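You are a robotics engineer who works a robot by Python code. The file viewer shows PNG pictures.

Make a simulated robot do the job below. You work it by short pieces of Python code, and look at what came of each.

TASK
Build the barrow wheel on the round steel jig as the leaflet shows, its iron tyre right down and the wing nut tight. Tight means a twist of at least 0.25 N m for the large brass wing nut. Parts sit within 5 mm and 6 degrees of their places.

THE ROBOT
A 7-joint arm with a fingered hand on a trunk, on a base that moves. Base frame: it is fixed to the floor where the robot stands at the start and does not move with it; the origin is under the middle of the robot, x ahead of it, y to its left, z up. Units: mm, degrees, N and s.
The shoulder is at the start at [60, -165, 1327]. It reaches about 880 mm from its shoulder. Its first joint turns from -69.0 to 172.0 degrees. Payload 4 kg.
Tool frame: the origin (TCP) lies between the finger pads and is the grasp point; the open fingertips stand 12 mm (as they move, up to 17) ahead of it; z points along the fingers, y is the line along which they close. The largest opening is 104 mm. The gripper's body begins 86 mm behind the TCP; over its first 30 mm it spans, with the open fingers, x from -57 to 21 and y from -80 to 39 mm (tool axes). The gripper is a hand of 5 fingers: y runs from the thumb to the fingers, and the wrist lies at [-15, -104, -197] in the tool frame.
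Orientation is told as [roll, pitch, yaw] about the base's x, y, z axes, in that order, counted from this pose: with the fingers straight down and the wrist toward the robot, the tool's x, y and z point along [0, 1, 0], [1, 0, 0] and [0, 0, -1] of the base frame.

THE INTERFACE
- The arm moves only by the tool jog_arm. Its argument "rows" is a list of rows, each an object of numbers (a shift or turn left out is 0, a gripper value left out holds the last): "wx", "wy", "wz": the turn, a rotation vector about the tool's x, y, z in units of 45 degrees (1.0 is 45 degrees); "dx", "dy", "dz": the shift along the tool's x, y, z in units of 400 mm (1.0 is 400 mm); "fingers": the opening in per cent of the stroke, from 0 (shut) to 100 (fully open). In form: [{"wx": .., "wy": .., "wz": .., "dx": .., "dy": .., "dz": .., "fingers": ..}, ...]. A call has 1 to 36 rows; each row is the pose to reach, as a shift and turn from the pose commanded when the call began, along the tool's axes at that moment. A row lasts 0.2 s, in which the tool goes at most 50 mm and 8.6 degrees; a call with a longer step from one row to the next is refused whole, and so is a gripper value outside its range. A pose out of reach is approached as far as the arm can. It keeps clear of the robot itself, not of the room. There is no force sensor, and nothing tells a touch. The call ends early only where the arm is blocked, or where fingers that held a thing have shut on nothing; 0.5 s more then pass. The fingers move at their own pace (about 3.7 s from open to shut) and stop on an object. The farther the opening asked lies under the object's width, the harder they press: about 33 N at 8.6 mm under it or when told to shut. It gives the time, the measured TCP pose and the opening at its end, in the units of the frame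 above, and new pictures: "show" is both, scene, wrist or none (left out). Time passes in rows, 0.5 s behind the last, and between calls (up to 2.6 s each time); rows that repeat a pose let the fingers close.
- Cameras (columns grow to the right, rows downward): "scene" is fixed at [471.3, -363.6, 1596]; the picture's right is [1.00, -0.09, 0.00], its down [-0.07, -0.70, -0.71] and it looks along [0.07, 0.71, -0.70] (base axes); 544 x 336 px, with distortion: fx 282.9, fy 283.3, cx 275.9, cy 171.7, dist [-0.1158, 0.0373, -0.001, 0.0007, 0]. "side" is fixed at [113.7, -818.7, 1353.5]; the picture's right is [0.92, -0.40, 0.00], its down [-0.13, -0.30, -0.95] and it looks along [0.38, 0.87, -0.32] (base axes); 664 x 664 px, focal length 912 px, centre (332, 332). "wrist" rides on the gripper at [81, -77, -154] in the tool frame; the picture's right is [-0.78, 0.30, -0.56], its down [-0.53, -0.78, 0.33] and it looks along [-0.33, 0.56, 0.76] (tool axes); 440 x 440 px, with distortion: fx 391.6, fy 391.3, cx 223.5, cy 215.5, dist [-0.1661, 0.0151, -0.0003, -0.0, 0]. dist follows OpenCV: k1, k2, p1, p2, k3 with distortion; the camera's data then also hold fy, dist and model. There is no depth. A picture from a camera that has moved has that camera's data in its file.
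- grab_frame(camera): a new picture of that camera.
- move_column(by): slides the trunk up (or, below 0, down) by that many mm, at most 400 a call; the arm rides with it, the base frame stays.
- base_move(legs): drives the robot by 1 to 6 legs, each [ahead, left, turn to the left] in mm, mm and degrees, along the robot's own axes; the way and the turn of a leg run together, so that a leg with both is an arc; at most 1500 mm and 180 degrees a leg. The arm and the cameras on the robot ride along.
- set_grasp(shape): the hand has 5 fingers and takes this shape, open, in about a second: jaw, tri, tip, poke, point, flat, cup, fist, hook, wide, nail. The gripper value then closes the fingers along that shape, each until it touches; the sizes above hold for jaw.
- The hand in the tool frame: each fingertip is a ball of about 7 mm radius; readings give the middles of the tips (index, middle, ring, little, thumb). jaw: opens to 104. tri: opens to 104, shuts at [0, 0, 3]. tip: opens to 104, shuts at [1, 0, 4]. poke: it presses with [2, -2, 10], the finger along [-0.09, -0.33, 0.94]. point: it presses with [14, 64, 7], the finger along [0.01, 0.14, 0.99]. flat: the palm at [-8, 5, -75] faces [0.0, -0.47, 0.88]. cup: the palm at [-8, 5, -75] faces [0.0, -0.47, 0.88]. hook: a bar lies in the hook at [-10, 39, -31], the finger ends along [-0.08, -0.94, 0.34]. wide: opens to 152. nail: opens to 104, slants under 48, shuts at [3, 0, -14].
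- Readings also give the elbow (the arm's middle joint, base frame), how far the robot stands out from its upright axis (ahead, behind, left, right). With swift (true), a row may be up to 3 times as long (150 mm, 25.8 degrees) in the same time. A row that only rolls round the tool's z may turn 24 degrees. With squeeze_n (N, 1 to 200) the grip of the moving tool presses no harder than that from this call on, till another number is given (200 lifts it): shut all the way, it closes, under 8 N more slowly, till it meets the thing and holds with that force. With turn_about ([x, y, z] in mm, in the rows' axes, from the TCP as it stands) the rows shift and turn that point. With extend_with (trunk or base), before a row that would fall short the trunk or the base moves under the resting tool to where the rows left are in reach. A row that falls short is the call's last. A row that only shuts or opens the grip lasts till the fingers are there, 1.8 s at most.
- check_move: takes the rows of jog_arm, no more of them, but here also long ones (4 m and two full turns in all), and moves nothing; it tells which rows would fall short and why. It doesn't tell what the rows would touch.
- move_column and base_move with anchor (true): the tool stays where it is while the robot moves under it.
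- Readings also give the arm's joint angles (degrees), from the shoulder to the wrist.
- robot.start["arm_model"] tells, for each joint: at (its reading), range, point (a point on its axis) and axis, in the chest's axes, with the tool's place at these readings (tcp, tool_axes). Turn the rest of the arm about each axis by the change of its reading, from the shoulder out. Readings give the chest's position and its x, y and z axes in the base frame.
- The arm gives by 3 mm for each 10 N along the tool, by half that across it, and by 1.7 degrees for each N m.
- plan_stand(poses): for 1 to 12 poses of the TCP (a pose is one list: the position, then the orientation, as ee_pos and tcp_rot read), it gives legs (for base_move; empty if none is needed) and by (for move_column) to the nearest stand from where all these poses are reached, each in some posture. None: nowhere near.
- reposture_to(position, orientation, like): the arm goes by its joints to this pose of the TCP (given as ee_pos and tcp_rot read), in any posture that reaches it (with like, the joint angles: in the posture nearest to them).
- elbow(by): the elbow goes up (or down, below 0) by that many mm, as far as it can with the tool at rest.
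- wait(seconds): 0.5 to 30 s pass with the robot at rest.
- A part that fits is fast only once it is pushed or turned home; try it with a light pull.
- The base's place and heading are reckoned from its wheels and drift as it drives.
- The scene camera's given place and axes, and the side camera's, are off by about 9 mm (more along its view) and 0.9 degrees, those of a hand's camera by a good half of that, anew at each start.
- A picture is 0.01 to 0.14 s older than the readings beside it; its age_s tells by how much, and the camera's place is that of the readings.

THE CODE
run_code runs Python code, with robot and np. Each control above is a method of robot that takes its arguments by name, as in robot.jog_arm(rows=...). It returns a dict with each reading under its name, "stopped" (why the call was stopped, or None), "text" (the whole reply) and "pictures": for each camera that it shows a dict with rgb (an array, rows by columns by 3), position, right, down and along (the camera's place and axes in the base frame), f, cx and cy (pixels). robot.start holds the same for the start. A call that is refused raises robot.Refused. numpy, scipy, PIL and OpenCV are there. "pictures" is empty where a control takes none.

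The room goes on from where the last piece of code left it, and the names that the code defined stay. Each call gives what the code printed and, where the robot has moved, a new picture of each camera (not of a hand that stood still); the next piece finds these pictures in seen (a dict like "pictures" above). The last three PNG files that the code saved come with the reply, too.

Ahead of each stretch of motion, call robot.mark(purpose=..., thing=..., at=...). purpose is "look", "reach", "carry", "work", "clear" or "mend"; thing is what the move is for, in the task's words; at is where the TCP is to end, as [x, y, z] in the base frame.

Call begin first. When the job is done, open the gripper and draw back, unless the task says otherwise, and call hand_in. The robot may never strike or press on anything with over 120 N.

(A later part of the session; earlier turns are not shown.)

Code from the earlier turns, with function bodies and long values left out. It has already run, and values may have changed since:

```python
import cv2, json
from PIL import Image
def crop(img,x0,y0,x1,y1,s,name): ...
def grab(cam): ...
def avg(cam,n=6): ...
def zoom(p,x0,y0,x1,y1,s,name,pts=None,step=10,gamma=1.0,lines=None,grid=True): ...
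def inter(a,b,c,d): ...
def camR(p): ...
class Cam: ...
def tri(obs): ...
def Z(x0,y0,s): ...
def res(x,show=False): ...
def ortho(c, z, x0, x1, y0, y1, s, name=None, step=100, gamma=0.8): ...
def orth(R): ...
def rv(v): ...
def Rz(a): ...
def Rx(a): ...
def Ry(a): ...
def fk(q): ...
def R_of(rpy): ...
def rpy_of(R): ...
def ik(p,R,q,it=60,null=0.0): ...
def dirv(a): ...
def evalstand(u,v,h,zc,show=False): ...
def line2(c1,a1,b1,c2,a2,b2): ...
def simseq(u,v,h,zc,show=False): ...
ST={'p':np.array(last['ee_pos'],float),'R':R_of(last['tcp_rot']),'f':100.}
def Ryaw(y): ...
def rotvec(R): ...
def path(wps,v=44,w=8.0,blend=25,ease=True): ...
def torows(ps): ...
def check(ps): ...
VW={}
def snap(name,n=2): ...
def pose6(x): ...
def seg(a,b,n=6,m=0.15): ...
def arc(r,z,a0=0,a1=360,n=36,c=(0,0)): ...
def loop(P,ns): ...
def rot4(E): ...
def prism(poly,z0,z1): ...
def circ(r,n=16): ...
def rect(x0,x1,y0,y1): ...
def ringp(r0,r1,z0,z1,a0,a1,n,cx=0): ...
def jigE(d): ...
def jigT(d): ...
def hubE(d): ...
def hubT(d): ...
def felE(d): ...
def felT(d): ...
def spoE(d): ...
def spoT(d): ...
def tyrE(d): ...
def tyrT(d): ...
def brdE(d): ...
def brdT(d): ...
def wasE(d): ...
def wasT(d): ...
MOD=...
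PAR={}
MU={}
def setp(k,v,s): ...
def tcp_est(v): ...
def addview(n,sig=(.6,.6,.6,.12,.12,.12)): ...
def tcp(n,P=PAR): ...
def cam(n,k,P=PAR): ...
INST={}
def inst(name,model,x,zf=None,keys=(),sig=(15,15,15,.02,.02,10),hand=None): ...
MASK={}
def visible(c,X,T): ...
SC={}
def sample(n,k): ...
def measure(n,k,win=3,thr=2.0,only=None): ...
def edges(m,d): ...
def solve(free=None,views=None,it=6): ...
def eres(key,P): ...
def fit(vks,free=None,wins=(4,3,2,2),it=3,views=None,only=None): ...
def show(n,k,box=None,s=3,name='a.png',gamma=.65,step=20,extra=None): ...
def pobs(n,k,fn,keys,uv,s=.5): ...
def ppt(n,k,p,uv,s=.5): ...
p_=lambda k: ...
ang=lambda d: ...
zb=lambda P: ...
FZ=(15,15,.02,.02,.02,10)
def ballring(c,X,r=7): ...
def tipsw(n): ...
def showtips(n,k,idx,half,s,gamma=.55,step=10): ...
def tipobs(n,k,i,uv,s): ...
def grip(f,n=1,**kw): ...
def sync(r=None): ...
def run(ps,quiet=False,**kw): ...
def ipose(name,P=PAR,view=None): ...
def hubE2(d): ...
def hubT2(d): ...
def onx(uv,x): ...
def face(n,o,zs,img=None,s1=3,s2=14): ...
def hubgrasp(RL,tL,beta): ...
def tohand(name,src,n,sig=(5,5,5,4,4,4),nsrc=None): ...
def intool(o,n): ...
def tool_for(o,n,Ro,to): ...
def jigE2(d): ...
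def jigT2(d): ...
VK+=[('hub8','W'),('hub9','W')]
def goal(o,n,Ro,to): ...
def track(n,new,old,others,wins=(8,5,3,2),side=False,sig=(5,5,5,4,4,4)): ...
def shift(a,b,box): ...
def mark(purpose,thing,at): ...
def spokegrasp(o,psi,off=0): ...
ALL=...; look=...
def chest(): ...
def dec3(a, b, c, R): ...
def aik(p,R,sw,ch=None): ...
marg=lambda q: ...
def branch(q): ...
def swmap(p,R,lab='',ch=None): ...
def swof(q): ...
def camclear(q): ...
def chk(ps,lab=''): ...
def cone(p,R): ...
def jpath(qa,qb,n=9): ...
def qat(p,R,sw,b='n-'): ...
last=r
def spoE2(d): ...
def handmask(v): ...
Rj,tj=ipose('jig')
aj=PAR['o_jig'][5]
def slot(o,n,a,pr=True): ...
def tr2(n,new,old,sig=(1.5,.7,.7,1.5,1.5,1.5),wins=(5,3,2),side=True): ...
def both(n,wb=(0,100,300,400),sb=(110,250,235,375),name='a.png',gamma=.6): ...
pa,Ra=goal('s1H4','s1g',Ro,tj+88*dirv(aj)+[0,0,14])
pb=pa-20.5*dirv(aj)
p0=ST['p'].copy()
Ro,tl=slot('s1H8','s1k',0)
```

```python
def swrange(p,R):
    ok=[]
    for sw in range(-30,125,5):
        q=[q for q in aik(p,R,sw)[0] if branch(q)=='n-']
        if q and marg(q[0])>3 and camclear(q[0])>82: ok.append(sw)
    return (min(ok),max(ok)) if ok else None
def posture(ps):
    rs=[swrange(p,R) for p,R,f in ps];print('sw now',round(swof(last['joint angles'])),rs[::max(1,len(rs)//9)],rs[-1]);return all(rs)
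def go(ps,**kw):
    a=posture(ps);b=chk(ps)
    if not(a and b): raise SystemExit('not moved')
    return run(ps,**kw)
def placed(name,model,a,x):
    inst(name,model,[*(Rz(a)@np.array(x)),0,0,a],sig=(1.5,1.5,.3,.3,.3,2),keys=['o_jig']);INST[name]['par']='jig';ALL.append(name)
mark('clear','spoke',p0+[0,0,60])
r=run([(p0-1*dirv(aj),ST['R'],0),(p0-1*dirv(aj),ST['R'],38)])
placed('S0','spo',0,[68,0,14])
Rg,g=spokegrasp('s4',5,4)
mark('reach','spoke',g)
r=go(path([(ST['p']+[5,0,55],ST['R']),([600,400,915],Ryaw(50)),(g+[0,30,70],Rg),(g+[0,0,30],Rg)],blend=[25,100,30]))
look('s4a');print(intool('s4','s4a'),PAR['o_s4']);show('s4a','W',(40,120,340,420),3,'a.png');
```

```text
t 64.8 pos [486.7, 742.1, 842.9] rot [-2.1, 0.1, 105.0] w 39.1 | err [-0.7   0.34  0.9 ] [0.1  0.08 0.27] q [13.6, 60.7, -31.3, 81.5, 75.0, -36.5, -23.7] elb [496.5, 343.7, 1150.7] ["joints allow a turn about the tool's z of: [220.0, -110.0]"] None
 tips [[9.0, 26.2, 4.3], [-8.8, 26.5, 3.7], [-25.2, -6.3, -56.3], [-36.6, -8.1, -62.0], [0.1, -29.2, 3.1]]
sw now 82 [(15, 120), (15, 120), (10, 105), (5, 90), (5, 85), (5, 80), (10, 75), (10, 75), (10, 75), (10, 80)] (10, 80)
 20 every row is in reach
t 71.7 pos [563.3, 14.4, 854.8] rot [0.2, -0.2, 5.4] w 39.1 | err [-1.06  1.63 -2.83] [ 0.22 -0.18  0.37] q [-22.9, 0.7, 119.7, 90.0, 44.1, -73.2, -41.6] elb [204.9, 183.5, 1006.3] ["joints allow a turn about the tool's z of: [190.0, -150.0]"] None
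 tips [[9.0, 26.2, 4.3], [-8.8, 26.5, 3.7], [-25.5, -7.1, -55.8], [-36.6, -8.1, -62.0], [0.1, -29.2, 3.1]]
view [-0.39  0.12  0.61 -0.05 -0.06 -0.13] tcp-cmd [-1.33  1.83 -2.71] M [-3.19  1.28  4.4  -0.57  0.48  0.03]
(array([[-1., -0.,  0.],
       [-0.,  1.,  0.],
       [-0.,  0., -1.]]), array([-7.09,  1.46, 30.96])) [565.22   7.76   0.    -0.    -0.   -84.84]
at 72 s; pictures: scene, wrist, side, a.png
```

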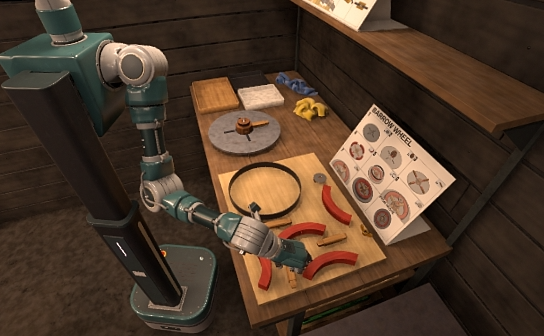

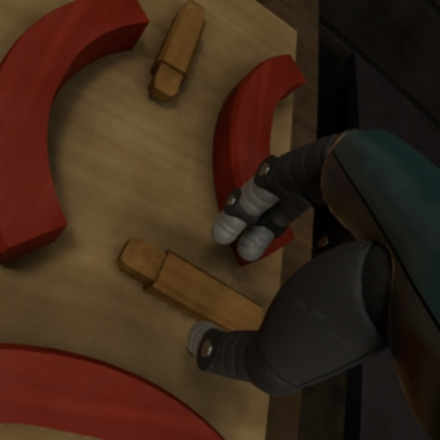

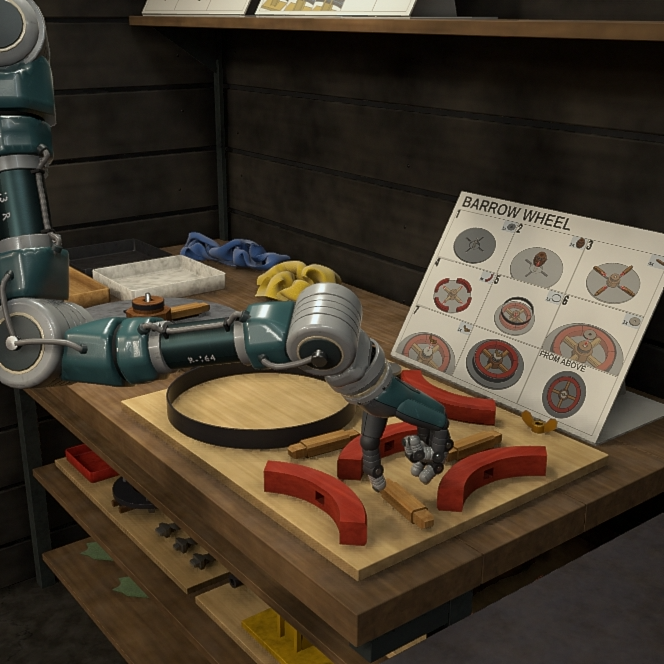

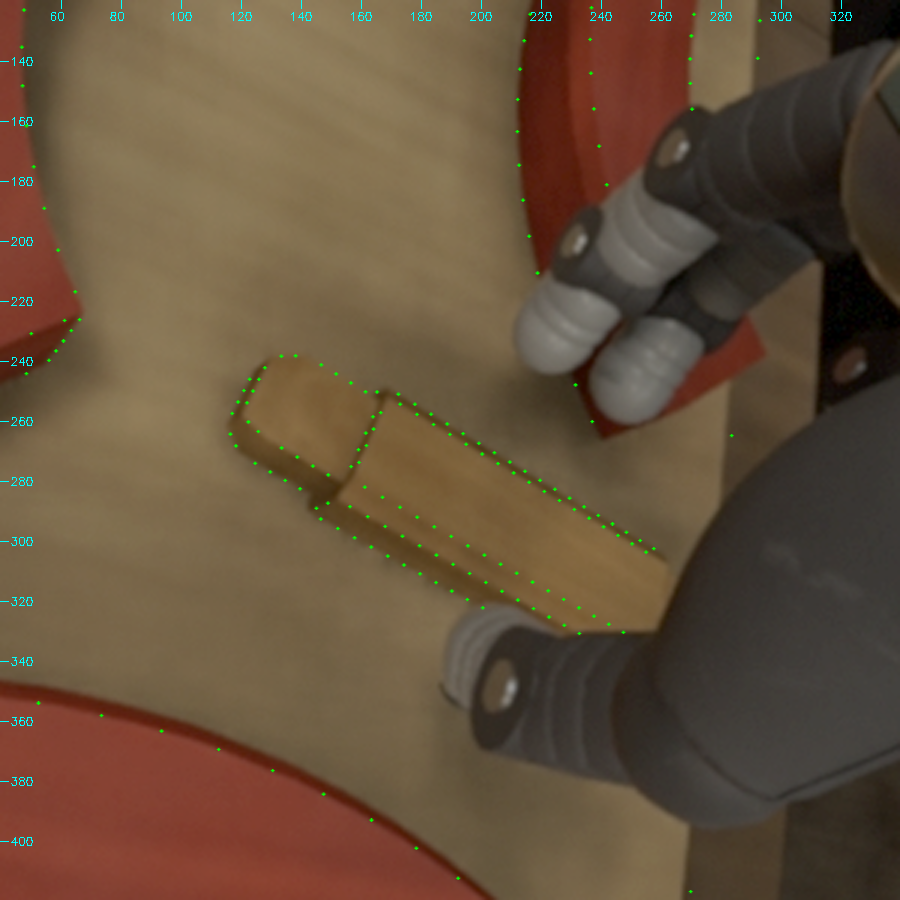

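```python
def grasp_at(o,n,tin,Rg):
    R,t=ipose(o,PAR,n);v=VW[n];Rt,p=tcp(n);return t-Rg@np.array(tin)+(v['cp']-p)*.8,Rg@Rt.T@v['cR']
Rg,_=spokegrasp('s4',5);g,Rg=grasp_at('s4','s4a',[-5,-.8,4.0],Rg);print(g-ST['p'])
r=run(path([(g+[0,0,14],Rg,34,16),(g,Rg,34,12)],blend=6)+[(g,Rg,0)],squeeze_n=15)
ALL.remove('s4')
tr2('s4b','s4H','s4',sig=(1,1,.5,1,1,1.5));print(ipose('s4H',PAR,'s4b')[1]);both('s4b',(70,160,320,410),(340,430,465,555))
```

```text
[  2.27  -1.42 -27.52]
t 74.4 pos [565.9, 13.9, 827.1] rot [0.2, -0.2, 5.4] w 17.4 | err [-0.74  2.55 -3.01] [ 0.39 -0.36  0.41] q [-22.3, 1.1, 118.8, 85.3, 44.4, -69.2, -44.4] elb [206.0, 181.7, 1007.8] ["joints allow a turn about the tool's z of: [220.0, -140.0]"] None
 tips [[9.5, 16.2, 3.8], [-9.0, 14.7, 3.9], [-25.4, -7.0, -60.6], [-36.2, -6.7, -66.8], [0.7, -16.8, 1.9]]
in tool [-4.94 -2.3   3.31] turned [ 0.1  -0.83  1.72] sd [0.17 0.13 0.23 0.26 0.63 0.24] view [-0.68 -0.46  0.36 -0.01 -0.02 -0.15] tcp-cmd [-0.68  1.7  -2.36]
[564.13   7.93 824.43]
at 74 s; pictures: scene, wrist, side, a.png
```

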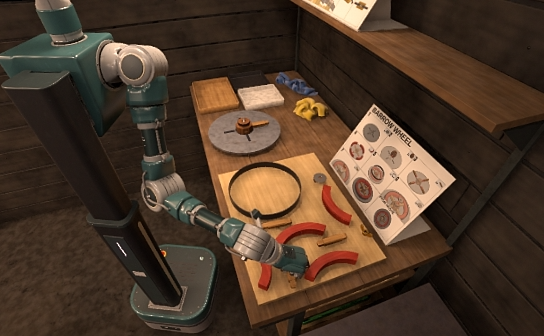

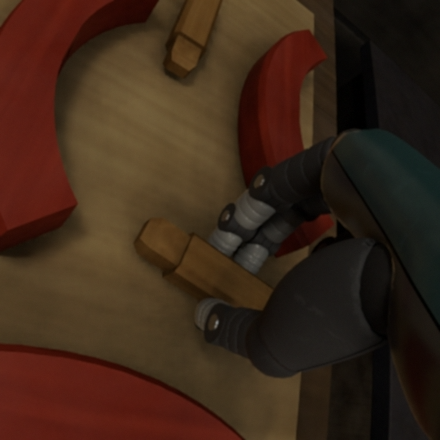

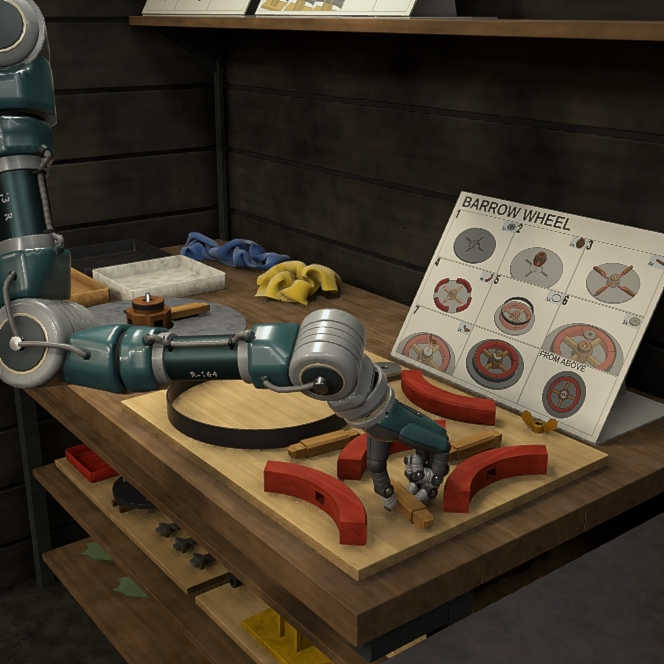

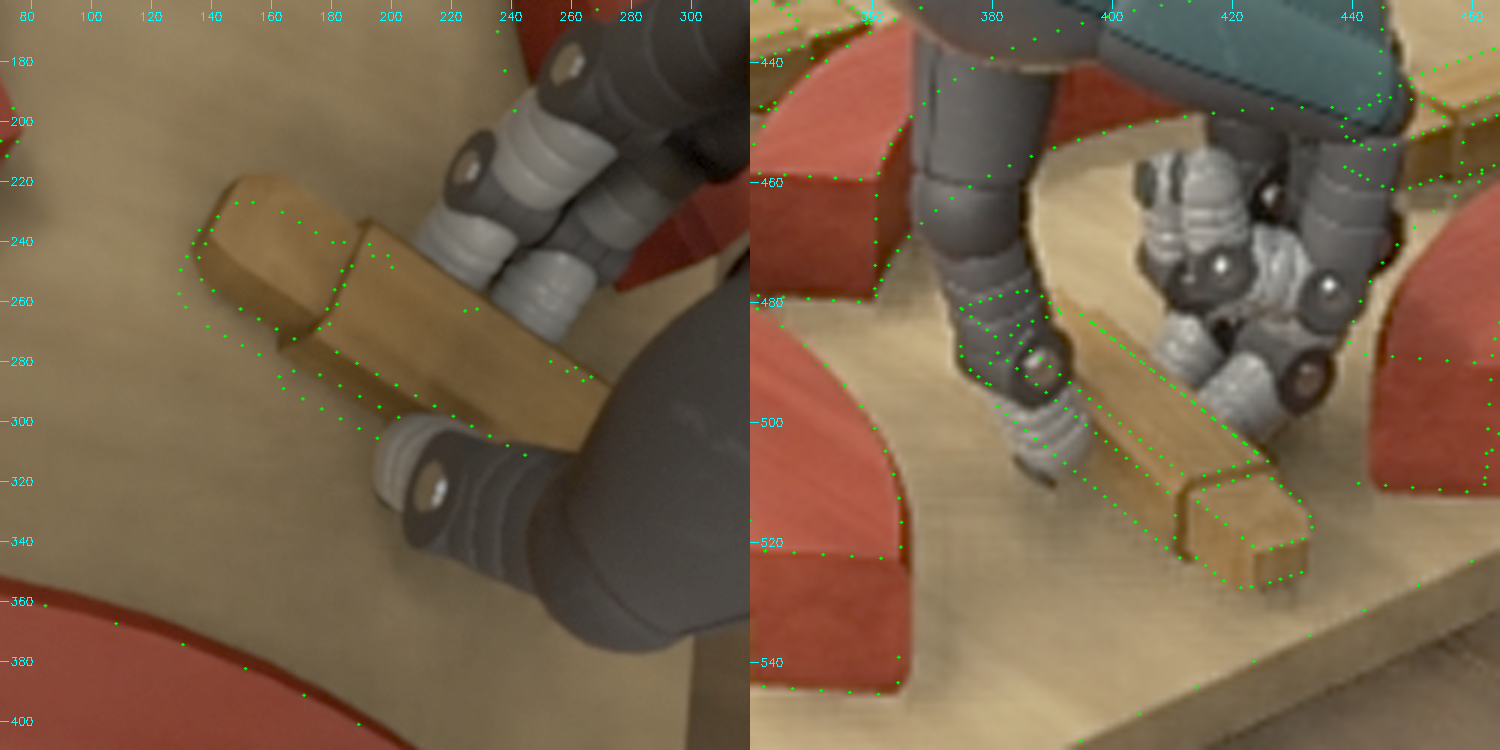

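```python
import itertools
def grads(c,s):
    img=cv2.GaussianBlur((255*(c.rgb/255.)**.7).astype(np.float32),(0,0),s);return cv2.Sobel(img,-1,1,0)/8,cv2.Sobel(img,-1,0,1)/8
def coarse(o,vks,grid,s=1.0):
    D=[]
    for n,k in vks:
        c,S=sample(n,k);i,uv,nn=S[o]
        if len(i): D.append((n,c,edges(INST[o]['m'],PAR[INST[o]['m']])[i,:3],nn,grads(c,s)))
    best=(-1,None);key='o_'+o;ks=list(grid)
    for vals in itertools.product(*grid.values()):
        P=dict(PAR);P[key]=PAR[key].copy();P[key][ks]+=vals;sc=0
        for n,c,E,nn,(gx,gy) in D:
            R,t=ipose(o,P,n);uv=c.proj(E@R.T+t).astype(np.float32)[None]
            g_=np.linalg.norm(cv2.remap(gx,uv[...,0],uv[...,1],1)[0]*nn[:,:1]+cv2.remap(gy,uv[...,0],uv[...,1],1)[0]*nn[:,1:],axis=1);sc+=np.sqrt(g_).sum()
        if sc>best[0]: best=(sc,P[key])
    PAR[key]=best[1];MU[key][ks]=best[1][ks]
def felE2(d):
    ri,ro,h,a,ch,cz=d;c=(-ri,0);f=lambda r,s,z:[-ri+r*np.cos(np.radians(a)),s*r*np.sin(np.radians(a)),z]
    E=[arc(ri,h,-a,a,36,c),arc(ri,0,-a,a,36,c),arc(ro-ch,h,-a,a,36,c),arc(ro-ch,0,-a,a,36,c),arc(ro,h-cz,-a,a,24,c),loop([[-.3,-8.3,h/2-6.3],[-.3,8.3,h/2-6.3],[-.3,8.3,h/2+6.3],[-.3,-8.3,h/2+6.3]],[3])]
    for s in (1,-1): E.append(loop([f(ri,s,0),f(ro-ch,s,0),f(ro-ch,s,h),f(ri,s,h)],[8,0,8,8]));E.append(seg(f(ro,s,cz),f(ro,s,h-cz),4))
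    return np.vstack(E)
def felT2(d): ri,ro,h,a,ch,cz=d;return np.vstack([ringp(ri+.2,ro-ch,0,h,-a,a,12,-ri),ringp(ro-ch-1,ro,cz,h-cz,-a,a,12,-ri)])
MOD['fel']=(felE2,felT2);setp('fel',[100.3,129.6,27.7,44.8,2.2,6],[1,1,1,.3,1,2])
sd=fit(VK,wins=(2.5,2,1.5),it=2)
for k in ['fel','tyr','M','o_jig','o_brd']: print(k,PAR[k],sd[k])
inst('F3b','fel',PAR['o_F3'],zb,['o_brd'],FZ);ALL[ALL.index('F3')]='F3b'
for k in 'SCW': SC['s4b',k]=['s4H']+ALL
coarse('F3b',[('s4b','S'),('s4b','W')],{0:np.arange(-2,12,1.5),1:np.arange(-8,5,1.5),5:np.arange(-3,6,1.)})
coarse('s4H',[('s4b','W')],{0:np.arange(-1,4,.5),5:np.arange(-8,3,1.)})
sd=fit([('s4b','W'),('s4b','S')],free=['o_F3b','o_s4H','v_s4b'],wins=(3,2,1.5));print(PAR['o_F3b']-PAR['o_F3'],intool('s4H','s4b'))
both('s4b',(70,100,320,350),(380,420,560,560))
# finger model: balls (x,y,z,r) in the tool frame for an opening w
def fingers(w,shape='tri'):
    y=w/2+7.5;B=[]
    def chain(P,rs):
        for a,b,ra,rb in zip(P[:-1],P[1:],rs[:-1],rs[1:]):
            for t in np.linspace(0,1,6): B.append([*(np.array(a)*(1-t)+np.array(b)*t),ra*(1-t)+rb*t])
    xs=[(9,4),(-9,4)] if shape=='tri' else [(6,4),(-11,4),(-27.5,0),(-42.5,-13)]
    for x,z in xs: chain([[x,y,z],[x,y+np.interp(y,[7,31,44,58],[6,5,.5,-6]),z-15.5],[x*1.05,np.interp(y,[7,14,31,58],[21,26,38,44]),z-40],[x*1.1+2,22,-80]],[7,8.8,9.5,11])
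    chain([[0,-y,3],[0,-y-np.interp(y,[6,32,44,59],[15.4,8,6,-5]),-20],[0,-np.interp(y,[6,59],[40,50]),-52],[0,-45,-100]],[8,10.5,12.5,17])
    return np.array(B)
def sdf(o,X,n=None):
    R,t=ipose(o,PAR,n);L=(X-t)@R;m=INST[o]['m'];d=PAR[m]
    def box(q): q=np.stack(q,-1);return np.linalg.norm(np.maximum(q,0),axis=-1)+np.minimum(q.max(-1),0)
    if m=='spo': return np.minimum(box([abs(L[:,0])-32,abs(L[:,1])-11,abs(L[:,2])-9]),box([abs(L[:,0])-52,abs(L[:,1])-8,abs(L[:,2])-6]))
    if m=='fel':
        r=np.hypot(L[:,0]+100,L[:,1]);a=np.abs(np.arctan2(L[:,1],L[:,0]+100));return box([abs(r-115)-15,(a-np.pi/4)*r,abs(L[:,2]-14)-14])
    r=np.hypot(L[:,0],L[:,1])
    if m=='tyr': return box([abs(r-132.3)-1.6,abs(L[:,2]-14)-14])
    if m=='hub': return np.minimum(box([r-38,abs(L[:,2])-16]),np.minimum(box([r-28,abs(L[:,2])-34]),box([r-5,abs(L[:,2])-48])))
    if m=='was': return box([r-26,abs(L[:,2]+6)-6])
    return np.full(len(X),99.)
def clear(p,R,w,shape='tri',skip=()):
    B=fingers(w,shape);X=B[:,:3]@R.T+p;return {o:round(float(c),1) for o in ALL if o not in skip for c in [(sdf(o,X)-B[:,3]).min()] if c<15}
for o,psi in (('s2',-81),('s3',-76)):
    for off in (-14,-8,0,8,14,20):
        Rg,g=spokegrasp(o,psi,off);print(o,off,clear(g,Rg,34),clear(g,Rg,18,skip=[o]))
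```

```text
fel [101.12 130.21  27.54  44.65   2.36   4.11] [0.24 0.26 0.08 0.09 0.06 0.12]
tyr [131.23 134.    27.04] [0.12 0.13 0.09]
M [-3.13  1.28  4.47 -0.58  0.48  0.03] [0.25 0.26 0.23 0.04 0.04 0.04]
o_jig [423.04 723.32 825.23   0.01   0.    15.2 ] [0.26 0.34 0.24 0.02 0.02 0.05]
o_brd [468.17 -82.95 815.03  -0.03   0.02  15.91] [0.47 0.45 0.24 0.02 0.02 0.05]
[ 2.71 -1.59  0.   -0.   -0.    3.11] (array([[-1.  , -0.04,  0.  ],
       [-0.04,  1.  ,  0.01],
       [-0.  ,  0.01, -1.  ]]), array([-5.08,  0.11,  3.47]))
s2 -14 {'F2': 7.9, 's2': 5.5, 'tyr': -10.7} {'F2': 13.6, 'tyr': -7.8}
s2 -8 {'F2': 4.7, 's2': 5.5, 'tyr': -10.5} {'F2': 10.7, 'tyr': -8.0}
s2 0 {'F2': 0.9, 's2': 5.5, 'tyr': -10.7} {'F2': 7.2, 'tyr': -7.9}
s2 8 {'F2': -2.6, 's2': 5.5, 'tyr': -10.9} {'F2': 4.0, 'tyr': -7.3}
s2 14 {'F2': -4.9, 's2': 5.5, 'tyr': -10.1} {'F2': 1.7, 'tyr': -6.5}
s2 20 {'F2': -7.0, 's2': 5.5, 'tyr': -10.0} {'F2': -0.3, 'tyr': -5.5}
s3 -14 {'F2': -9.1, 'F3b': 6.1, 's3': 5.5} {'F2': -4.9, 'F3b': 12.9}
s3 -8 {'F2': -4.7, 'F3b': 6.7, 's3': 5.5} {'F2': -1.5, 'F3b': 13.4}
s3 0 {'F2': 0.2, 'F3b': 7.9, 's3': 5.5} {'F2': 3.9, 'F3b': 14.5}
s3 8 {'F2': 5.8, 'F3b': 9.5, 's3': 5.5} {'F2': 9.6}
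s3 14 {'F2': 10.0, 'F3b': 11.0, 's3': 5.5} {'F2': 13.8}
s3 20 {'F2': 14.9, 'F3b': 12.6, 's3': 5.5} {}
at 74 s; pictures: a.png
```

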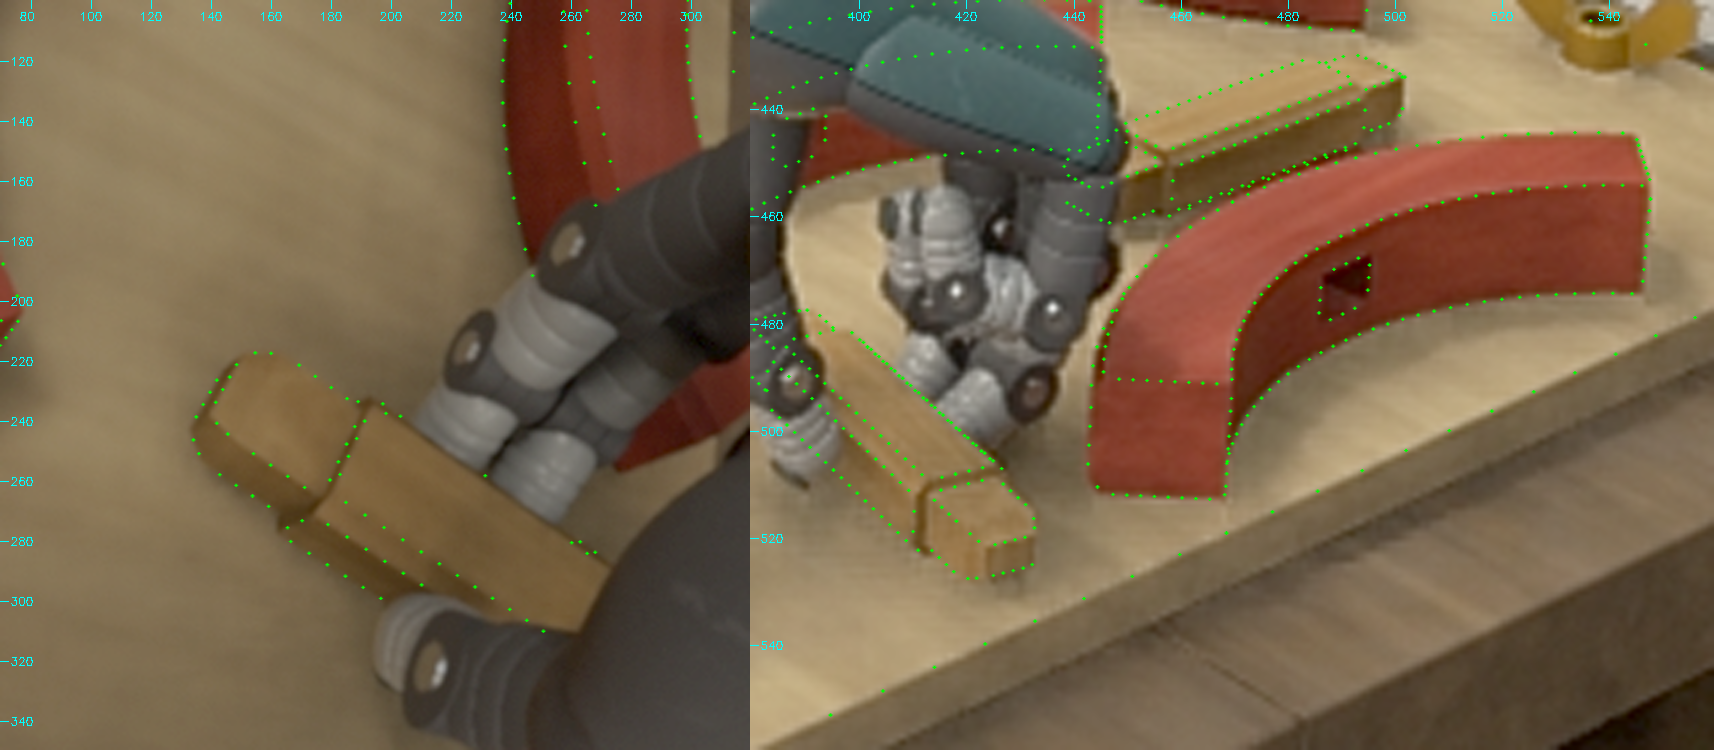

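```python
Rj,tj=ipose('jig');aj=PAR['o_jig'][5]
def spoke_tool(o,n,a,psi,r_,z):
    best=None
    for f in (0,180):
        R,p=tool_for(o,n,Rz(aj+a+f),tj+r_*dirv(aj+a)+[0,0,z])
        if R[:,1]@dirv(psi)>0: return R,p
Rt,ph=spoke_tool('s4H','s4b',180,105,97,19);print(ph,rpy_of(Rt))
mark('carry','spoke',ph-29*dirv(aj+180)-[0,0,5])
r=go(path([(ST['p']+[0,0,15],ST['R'],0,12),(ST['p']+[-3,10,65],ST['R']),([500,450,900],Ryaw(50)),(ph+[-8,-15,45],Rt),(ph,Rt,0,18)],blend=[5,25,100,25]))
tr2('s4c','s4H2','s4H',sig=(1,1,1,2,2,2));Ro,tl=slot('s4H2','s4c',180);both('s4c',(60,100,360,400),(60,250,185,375))
```

```text
[324.64 696.2  847.7 ] [  0.03  -0.76 107.72]
sw now 23 [(10, 80), (10, 75), (15, 75), (15, 75), (10, 75), (0, 80), (-5, 85), (-5, 95), (-5, 115), (0, 120), (0, 120), (0, 120)] (0, 120)
 23 every row is in reach
t 80.1 pos [324.8, 696.5, 848.2] rot [-0.3, -1.1, 107.8] w 17.2 | err [0.16 0.3  0.5 ] [ 0.43 -0.21  0.07] q [-7.1, 17.7, 9.0, 107.8, 36.8, -68.9, -30.0] elb [303.9, 284.2, 993.7] ["joints allow a turn about the tool's z of: [60.0, -190.0]"] None
 tips [[9.5, 16.2, 3.8], [-9.0, 14.7, 3.9], [-24.3, -4.3, -66.8], [-36.8, -5.7, -70.3], [-0.1, -15.7, 2.9]]
in tool [-5.15 -0.43  2.67] turned [-0.81  0.42 -0.51] sd [0.21 0.12 0.32 0.42 0.49 0.3 ] view [-0.12  0.31  0.22  0.04 -0.05  0.13] tcp-cmd [-0.35  0.68  0.39]
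slot pos [97.05 -0.23 20.22] tip [45.06  0.1  21.34] rot [ 0.08  1.23 -0.37]
at 80 s; pictures: scene, wrist, side, a.png
```

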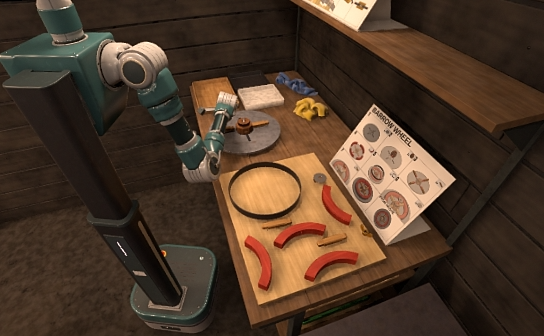

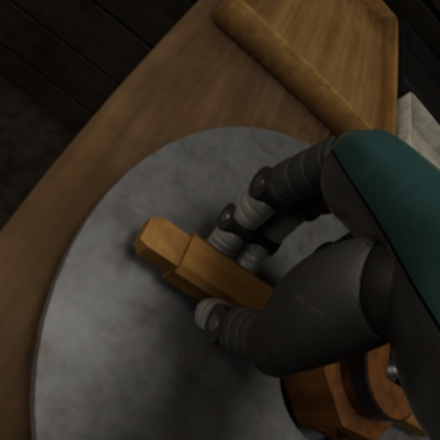

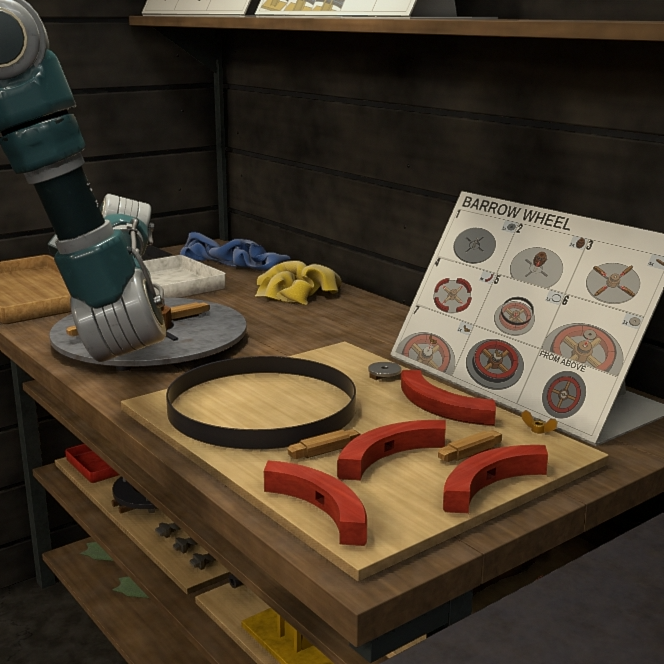

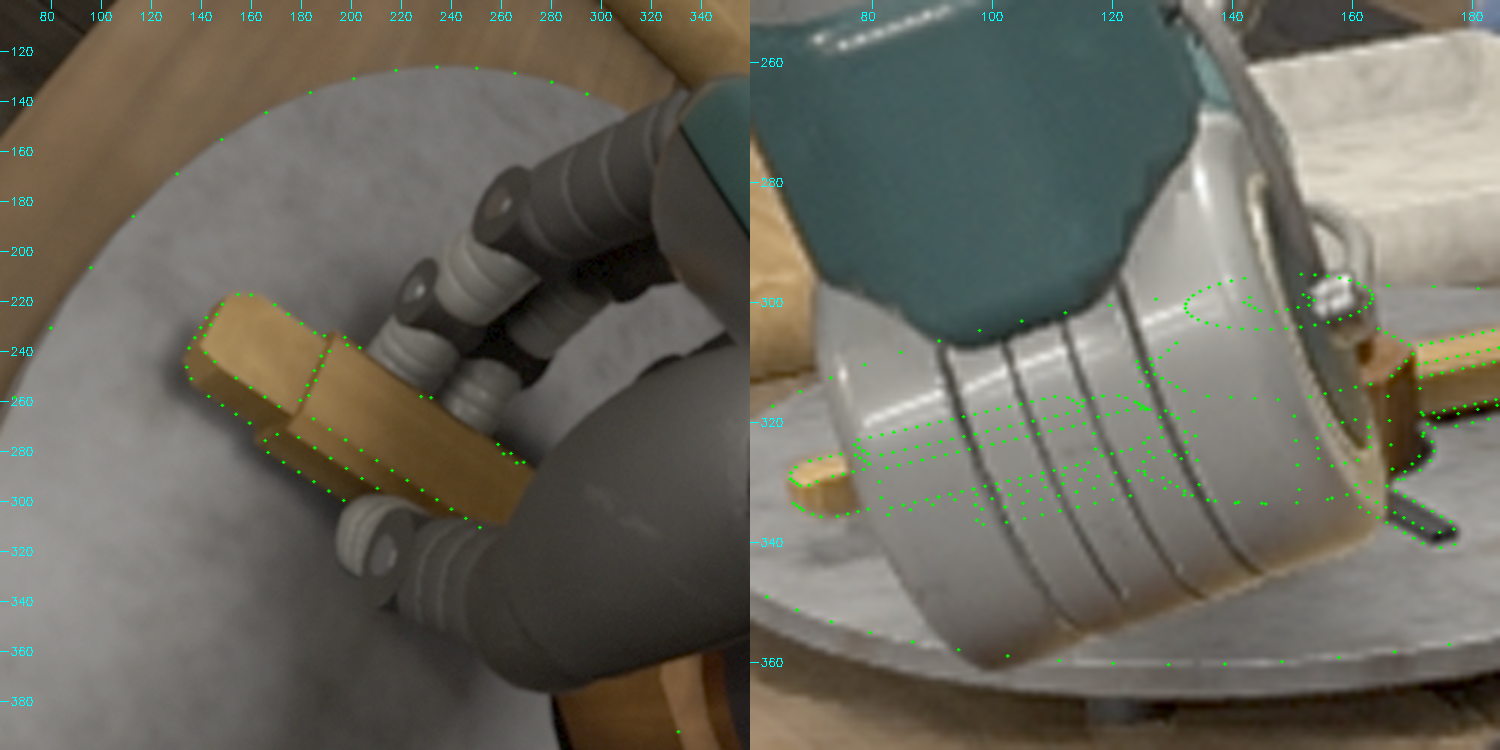

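```python
def armmask(n,k):
    r=VW[n]['r'];Rc=orth(np.array(r['chest axes']).T);_,_,P,_=fk(np.array(r['joint angles']));P=P@Rc.T+r['chest position'];c=cam(n,k);R,p=tcp(n);T=lambda x:R@np.array(x,float)+p
    caps=[(P[1],P[3],62,62),(P[3],P[3],82,82),(P[3],P[5],60,45),(P[5],P[5],62,62),(P[5],T([-15,-50,-125]),45,42),(T([-15,-50,-125]),T([-17,15,-90]),42,42),(T([88,-85,-165]),P[5],24,24)]
    tips=np.array(r['fingertips']);B=fingers(tips[0,1]-tips[4,1]-15,'tri' if tips[2,2]<-30 else 'jaw');caps+=[(T(b[:3]),T(b[:3]),b[3]+2,b[3]+2) for b in B]
    if tips[2,2]<-30: caps.append((T([-35,0,-58]),T([-35,25,-58]),24,24))
    MASK[n,k]=[cv2.convexHull(np.vstack([ballring(c,a,ra),ballring(c,b,rb)]).round().astype(np.int32))[:,0] for a,b,ra,rb in caps]
_snap=snap
def snap(n,m=2):
    v=_snap(n,m);addview(n);armmask(n,'S');armmask(n,'C');return v
armmask('s4c','S');tohand('s4H2','s4H','s4c',(1,1,1,1.2,1.5,2));fr=['o_s4H2','v_s4c']
sd=fit([('s4c','W'),('s4c','S')],free=fr,wins=(3,2,1.5),only=['s4H2']);print(sd,intool('s4H2','s4c'));Ro,tl=slot('s4H2','s4c',180)
d=dirv(aj+180);pa,Ra=goal('s4H2','s4c',Ro,tj+91*d+[0,0,13.7]);print(pa-ST['p'],rpy_of(Ra))
r=run(path([(pa+2*d,Ra,0,6),(pa,Ra,0,4)],blend=2))
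tr2('s4d','s4H3','s4H2');Ro,tl=slot('s4H3','s4d',180);both('s4d',(90,120,410,440),(60,250,185,375))
```

```text
{'o_s4H2': array([0.34, 0.19, 0.61, 0.68, 0.52, 0.41]), 'v_s4c': array([0.1 , 0.19, 0.15, 0.09, 0.08, 0.09])} (array([[-1.  , -0.05,  0.  ],
       [-0.05,  1.  ,  0.02],
       [-0.  ,  0.02, -1.  ]]), array([-5.13, -0.09,  3.34]))
slot pos [97.09 -0.61 19.52] tip [45.1  -0.66 19.9 ] rot [0.01 0.42 0.05]
[ 6.06  1.02 -5.79] [  0.45  -0.78 107.66]
t 80.8 pos [330.3, 699.0, 843.8] rot [0.2, -1.2, 107.7] w 17.2 | err [-0.4   1.79  1.89] [ 0.47 -0.11  0.03] q [-6.9, 18.1, 9.5, 106.2, 38.3, -68.1, -31.1] elb [306.3, 288.7, 995.1] ["joints allow a turn about the tool's z of: [60.0, -180.0]"] None
 tips [[9.5, 16.2, 3.8], [-9.0, 14.7, 3.9], [-24.3, -4.3, -66.8], [-36.8, -5.7, -70.3], [-0.1, -15.7, 2.9]]
in tool [-5.15 -0.    3.35] turned [-0.48  0.07 -0.11] sd [0.31 0.18 0.54 0.68 0.53 0.4 ] view [-0.06 -0.27 -0.33  0.04 -0.06  0.05] tcp-cmd [-0.84  0.48  1.42]
slot pos [91.5   0.   14.74] tip [39.5   0.13 15.07] rot [-0.09  0.36 -0.14]
at 81 s; pictures: scene, wrist, side, a.png
```

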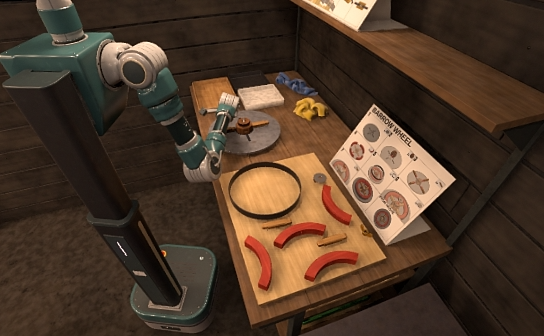

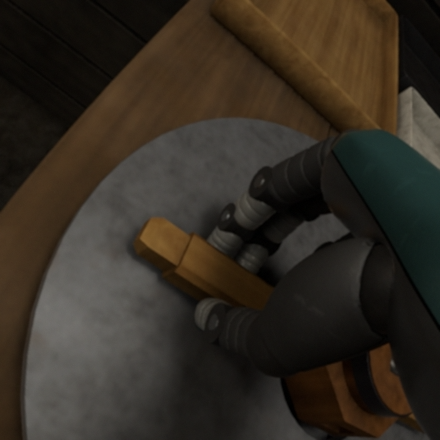

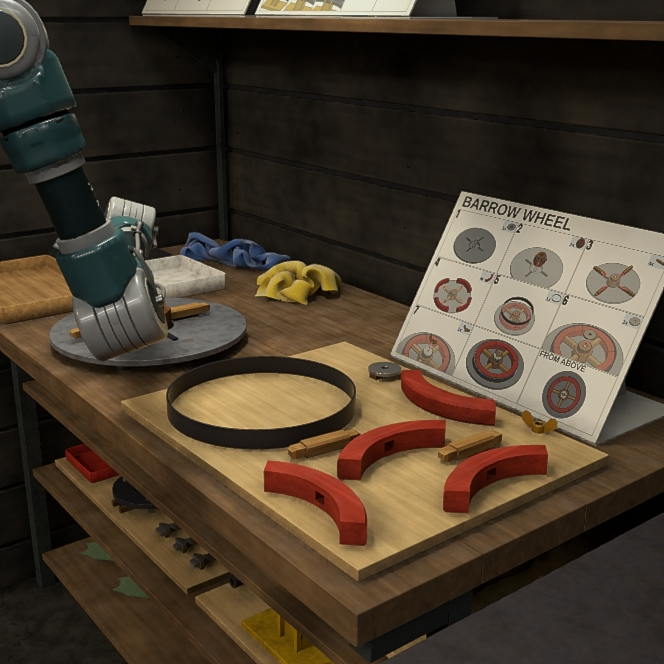

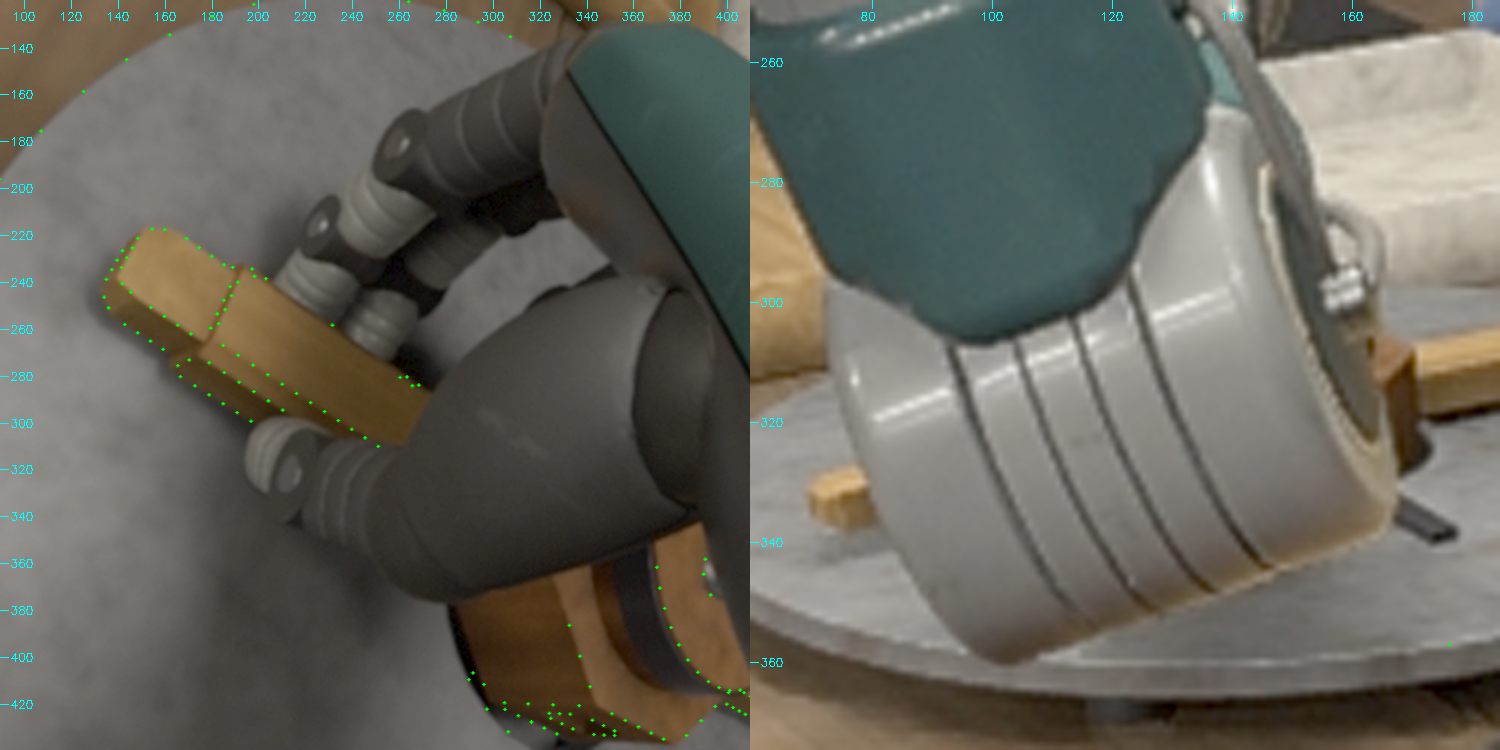

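```python
def insert_spoke(o,n,a,tag):
    global d
    d=dirv(aj+a);Ro,tl=slot(o,n,a,False);pa,Ra=goal(o,n,Ro,tj+89*d+[0,0,14])
    mark('work','spoke',pa-21*d)
    run(path([(pa,Ra,0,4),(pa-9*d,Ra,0,4)],blend=1),quiet=True)
    tr2(tag+'e',tag+'H4',o,sig=(4,.7,.7,1.5,1.5,1.5),wins=(8,5,3,2));Ro,tl=slot(tag+'H4',tag+'e',a)
    if tl[0]>81.7: return False
    run(path([(pa-23.5*d,Ra,0,5)]),quiet=True)
    tr2(tag+'f',tag+'H5',tag+'H4',sig=(4,.7,.7,1.5,1.5,1.5),wins=(8,5,3,2));Ro,tl=slot(tag+'H5',tag+'f',a);return tl[0]<68.8
ok=insert_spoke('s4H3','s4d',180,'s4');print(ok)
both(list(VW)[-1],(90,120,410,440),(60,250,185,375))
```

```text
t 81.8 pos [341.4, 700.1, 843.3] rot [0.5, -0.6, 107.7] w 17.3 | err [-0.42 -0.13  2.1 ] [-0.01 -0.33 -0.11] q [-5.8, 19.2, 10.0, 104.6, 39.6, -68.8, -31.6] elb [315.3, 293.4, 992.4] ["joints allow a turn about the tool's z of: [60.0, -180.0]"] None
in tool [-5.62 -0.07  3.22] turned [-0.23 -0.26  0.65] sd [0.32 0.19 0.55 0.69 0.54 0.4 ] view [-0.33  0.45  0.13  0.1  -0.03  0.12] tcp-cmd [-0.72 -0.2   2.13]
slot pos [79.59  0.77 14.84] tip [27.59  0.29 15.15] rot [0.21 0.34 0.53]
t 82.6 pos [352.6, 704.3, 842.8] rot [0.5, -0.7, 107.9] w 17.3 | err [-3.22  0.27  1.6 ] [ 0.09 -0.3   0.09] q [-4.8, 20.4, 10.6, 102.7, 41.3, -68.6, -32.7] elb [317.6, 299.1, 998.4] ["joints allow a turn about the tool's z of: [70.0, -180.0]"] None
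in tool [-5.28 -0.1   3.23] turned [ 0.   -0.01 -0.59] sd [0.32 0.18 0.55 0.68 0.54 0.41] view [ 0.02 -0.17 -0.06  0.09 -0.01  0.1 ] tcp-cmd [-3.21 -0.21  1.76]
slot pos [67.83  0.15 14.46] tip [15.83  0.04 14.72] rot [0.08 0.28 0.12]
True
at 83 s; pictures: scene, wrist, side, a.png
```

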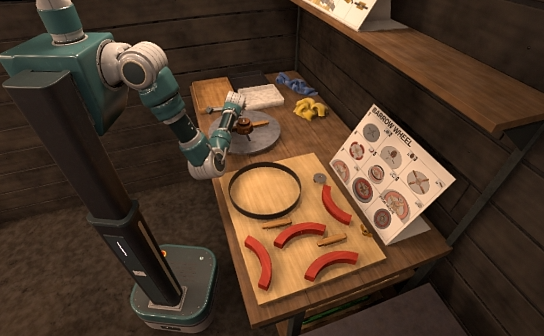

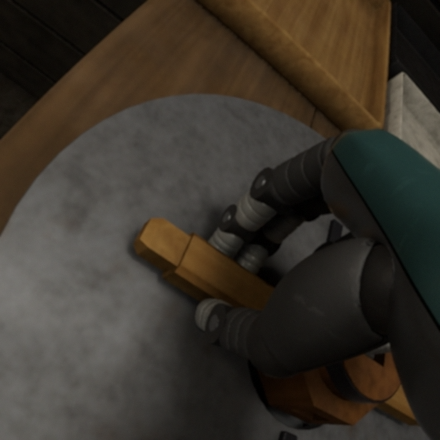

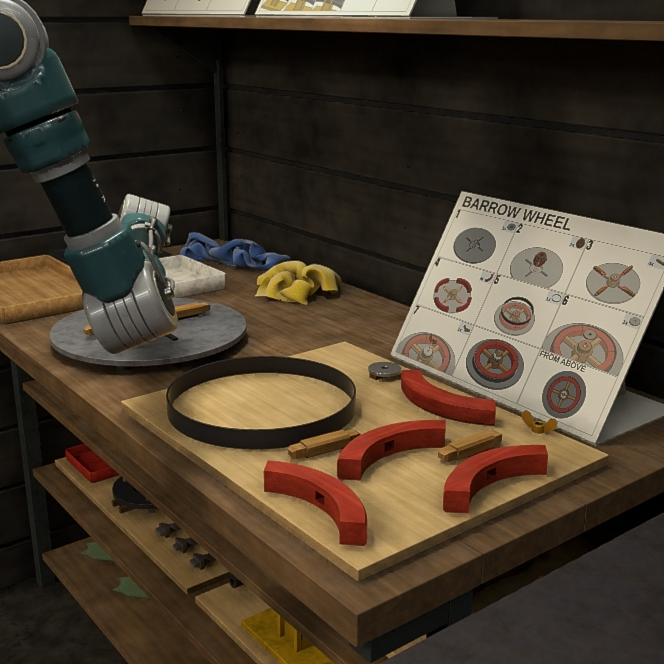

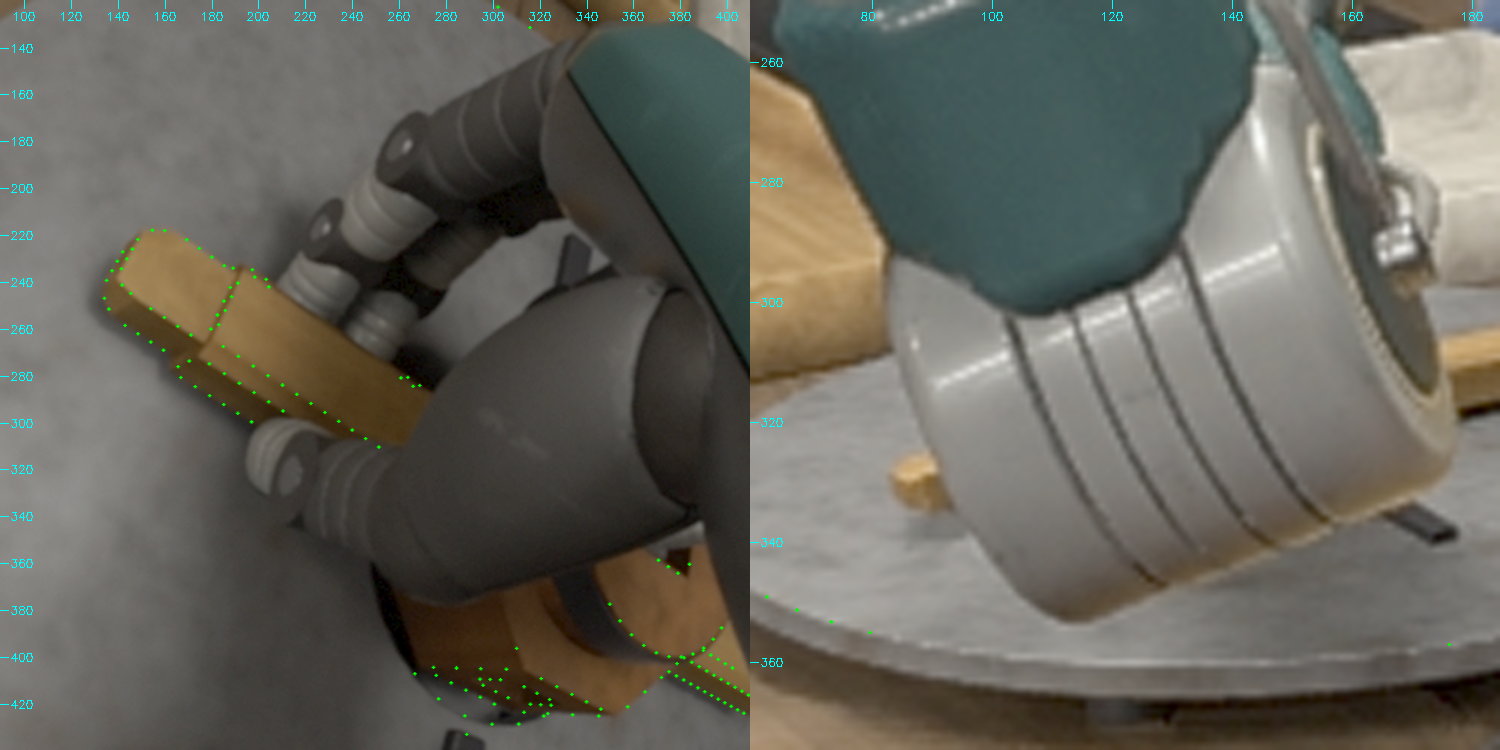

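```python
p0=ST['p']+2.2*d
mark('clear','spoke',p0+[0,0,60])
r=run([(p0,ST['R'],0),(p0,ST['R'],35)],quiet=True)
placed('S180','spo',180,[68,0,14])
Rg,g=spokegrasp('s3',-76,9)
mark('reach','spoke',g)
r=go(path([(ST['p']+[0,-3,58],ST['R']),([520,560,910],Ryaw(45)),([690,320,905],Ryaw(-20)),(g+[0,15,70],Rg),(g+[0,0,35],Rg)],blend=[25,100,100,25],w=8.4))
look('s3a');print(intool('s3','s3a'),PAR['o_s3']);show('s3a','W',(40,140,340,440),2.6,'a.png');
```

```text
t 84.2 pos [351.7, 703.2, 843.3] rot [0.5, -0.7, 107.8] w 35.7 | err [-1.99 -0.25  2.1 ] [ 0.09 -0.3  -0.01] q [-5.1, 20.3, 10.6, 103.1, 41.1, -68.5, -32.5] elb [320.5, 297.3, 998.4] ["joints allow a turn about the tool's z of: [60.0, -180.0]"] None
sw now 27 [(5, 120), (0, 120), (-10, 115), (-25, 110), (-30, 100), (-30, 95), (-30, 90), (-30, 85), (-30, 85), (-30, 85), (-30, 85), (-30, 85), (-30, 90)] (-30, 90)
 26 would fall short: row 24, 25, 26 (row 24: the arm is stretched; short by 16.0 mm and 178.0 degrees; another posture of the arm reaches the last pose; with extend_with the robot looks for a place from which the rows are in reach)
Traceback (most recent call last):
  File "code63", line 8, in <module>
    r=go(path([(ST['p']+[0,-3,58],ST['R']),([520,560,910],Ryaw(45)),([690,320,905],Ryaw(-20)),(g+[0,15,70],Rg),(g+[0,0,35],Rg)],blend=[25,100,100,25],w=8.4))
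  File "code57", line 12, in go
    if not(a and b): raise SystemExit('not moved')
                     ^^^^^^^^^^^^^^^^^^^^^^^^^^^^^
SystemExit: not moved
at 84 s; pictures: scene, wrist, side
```

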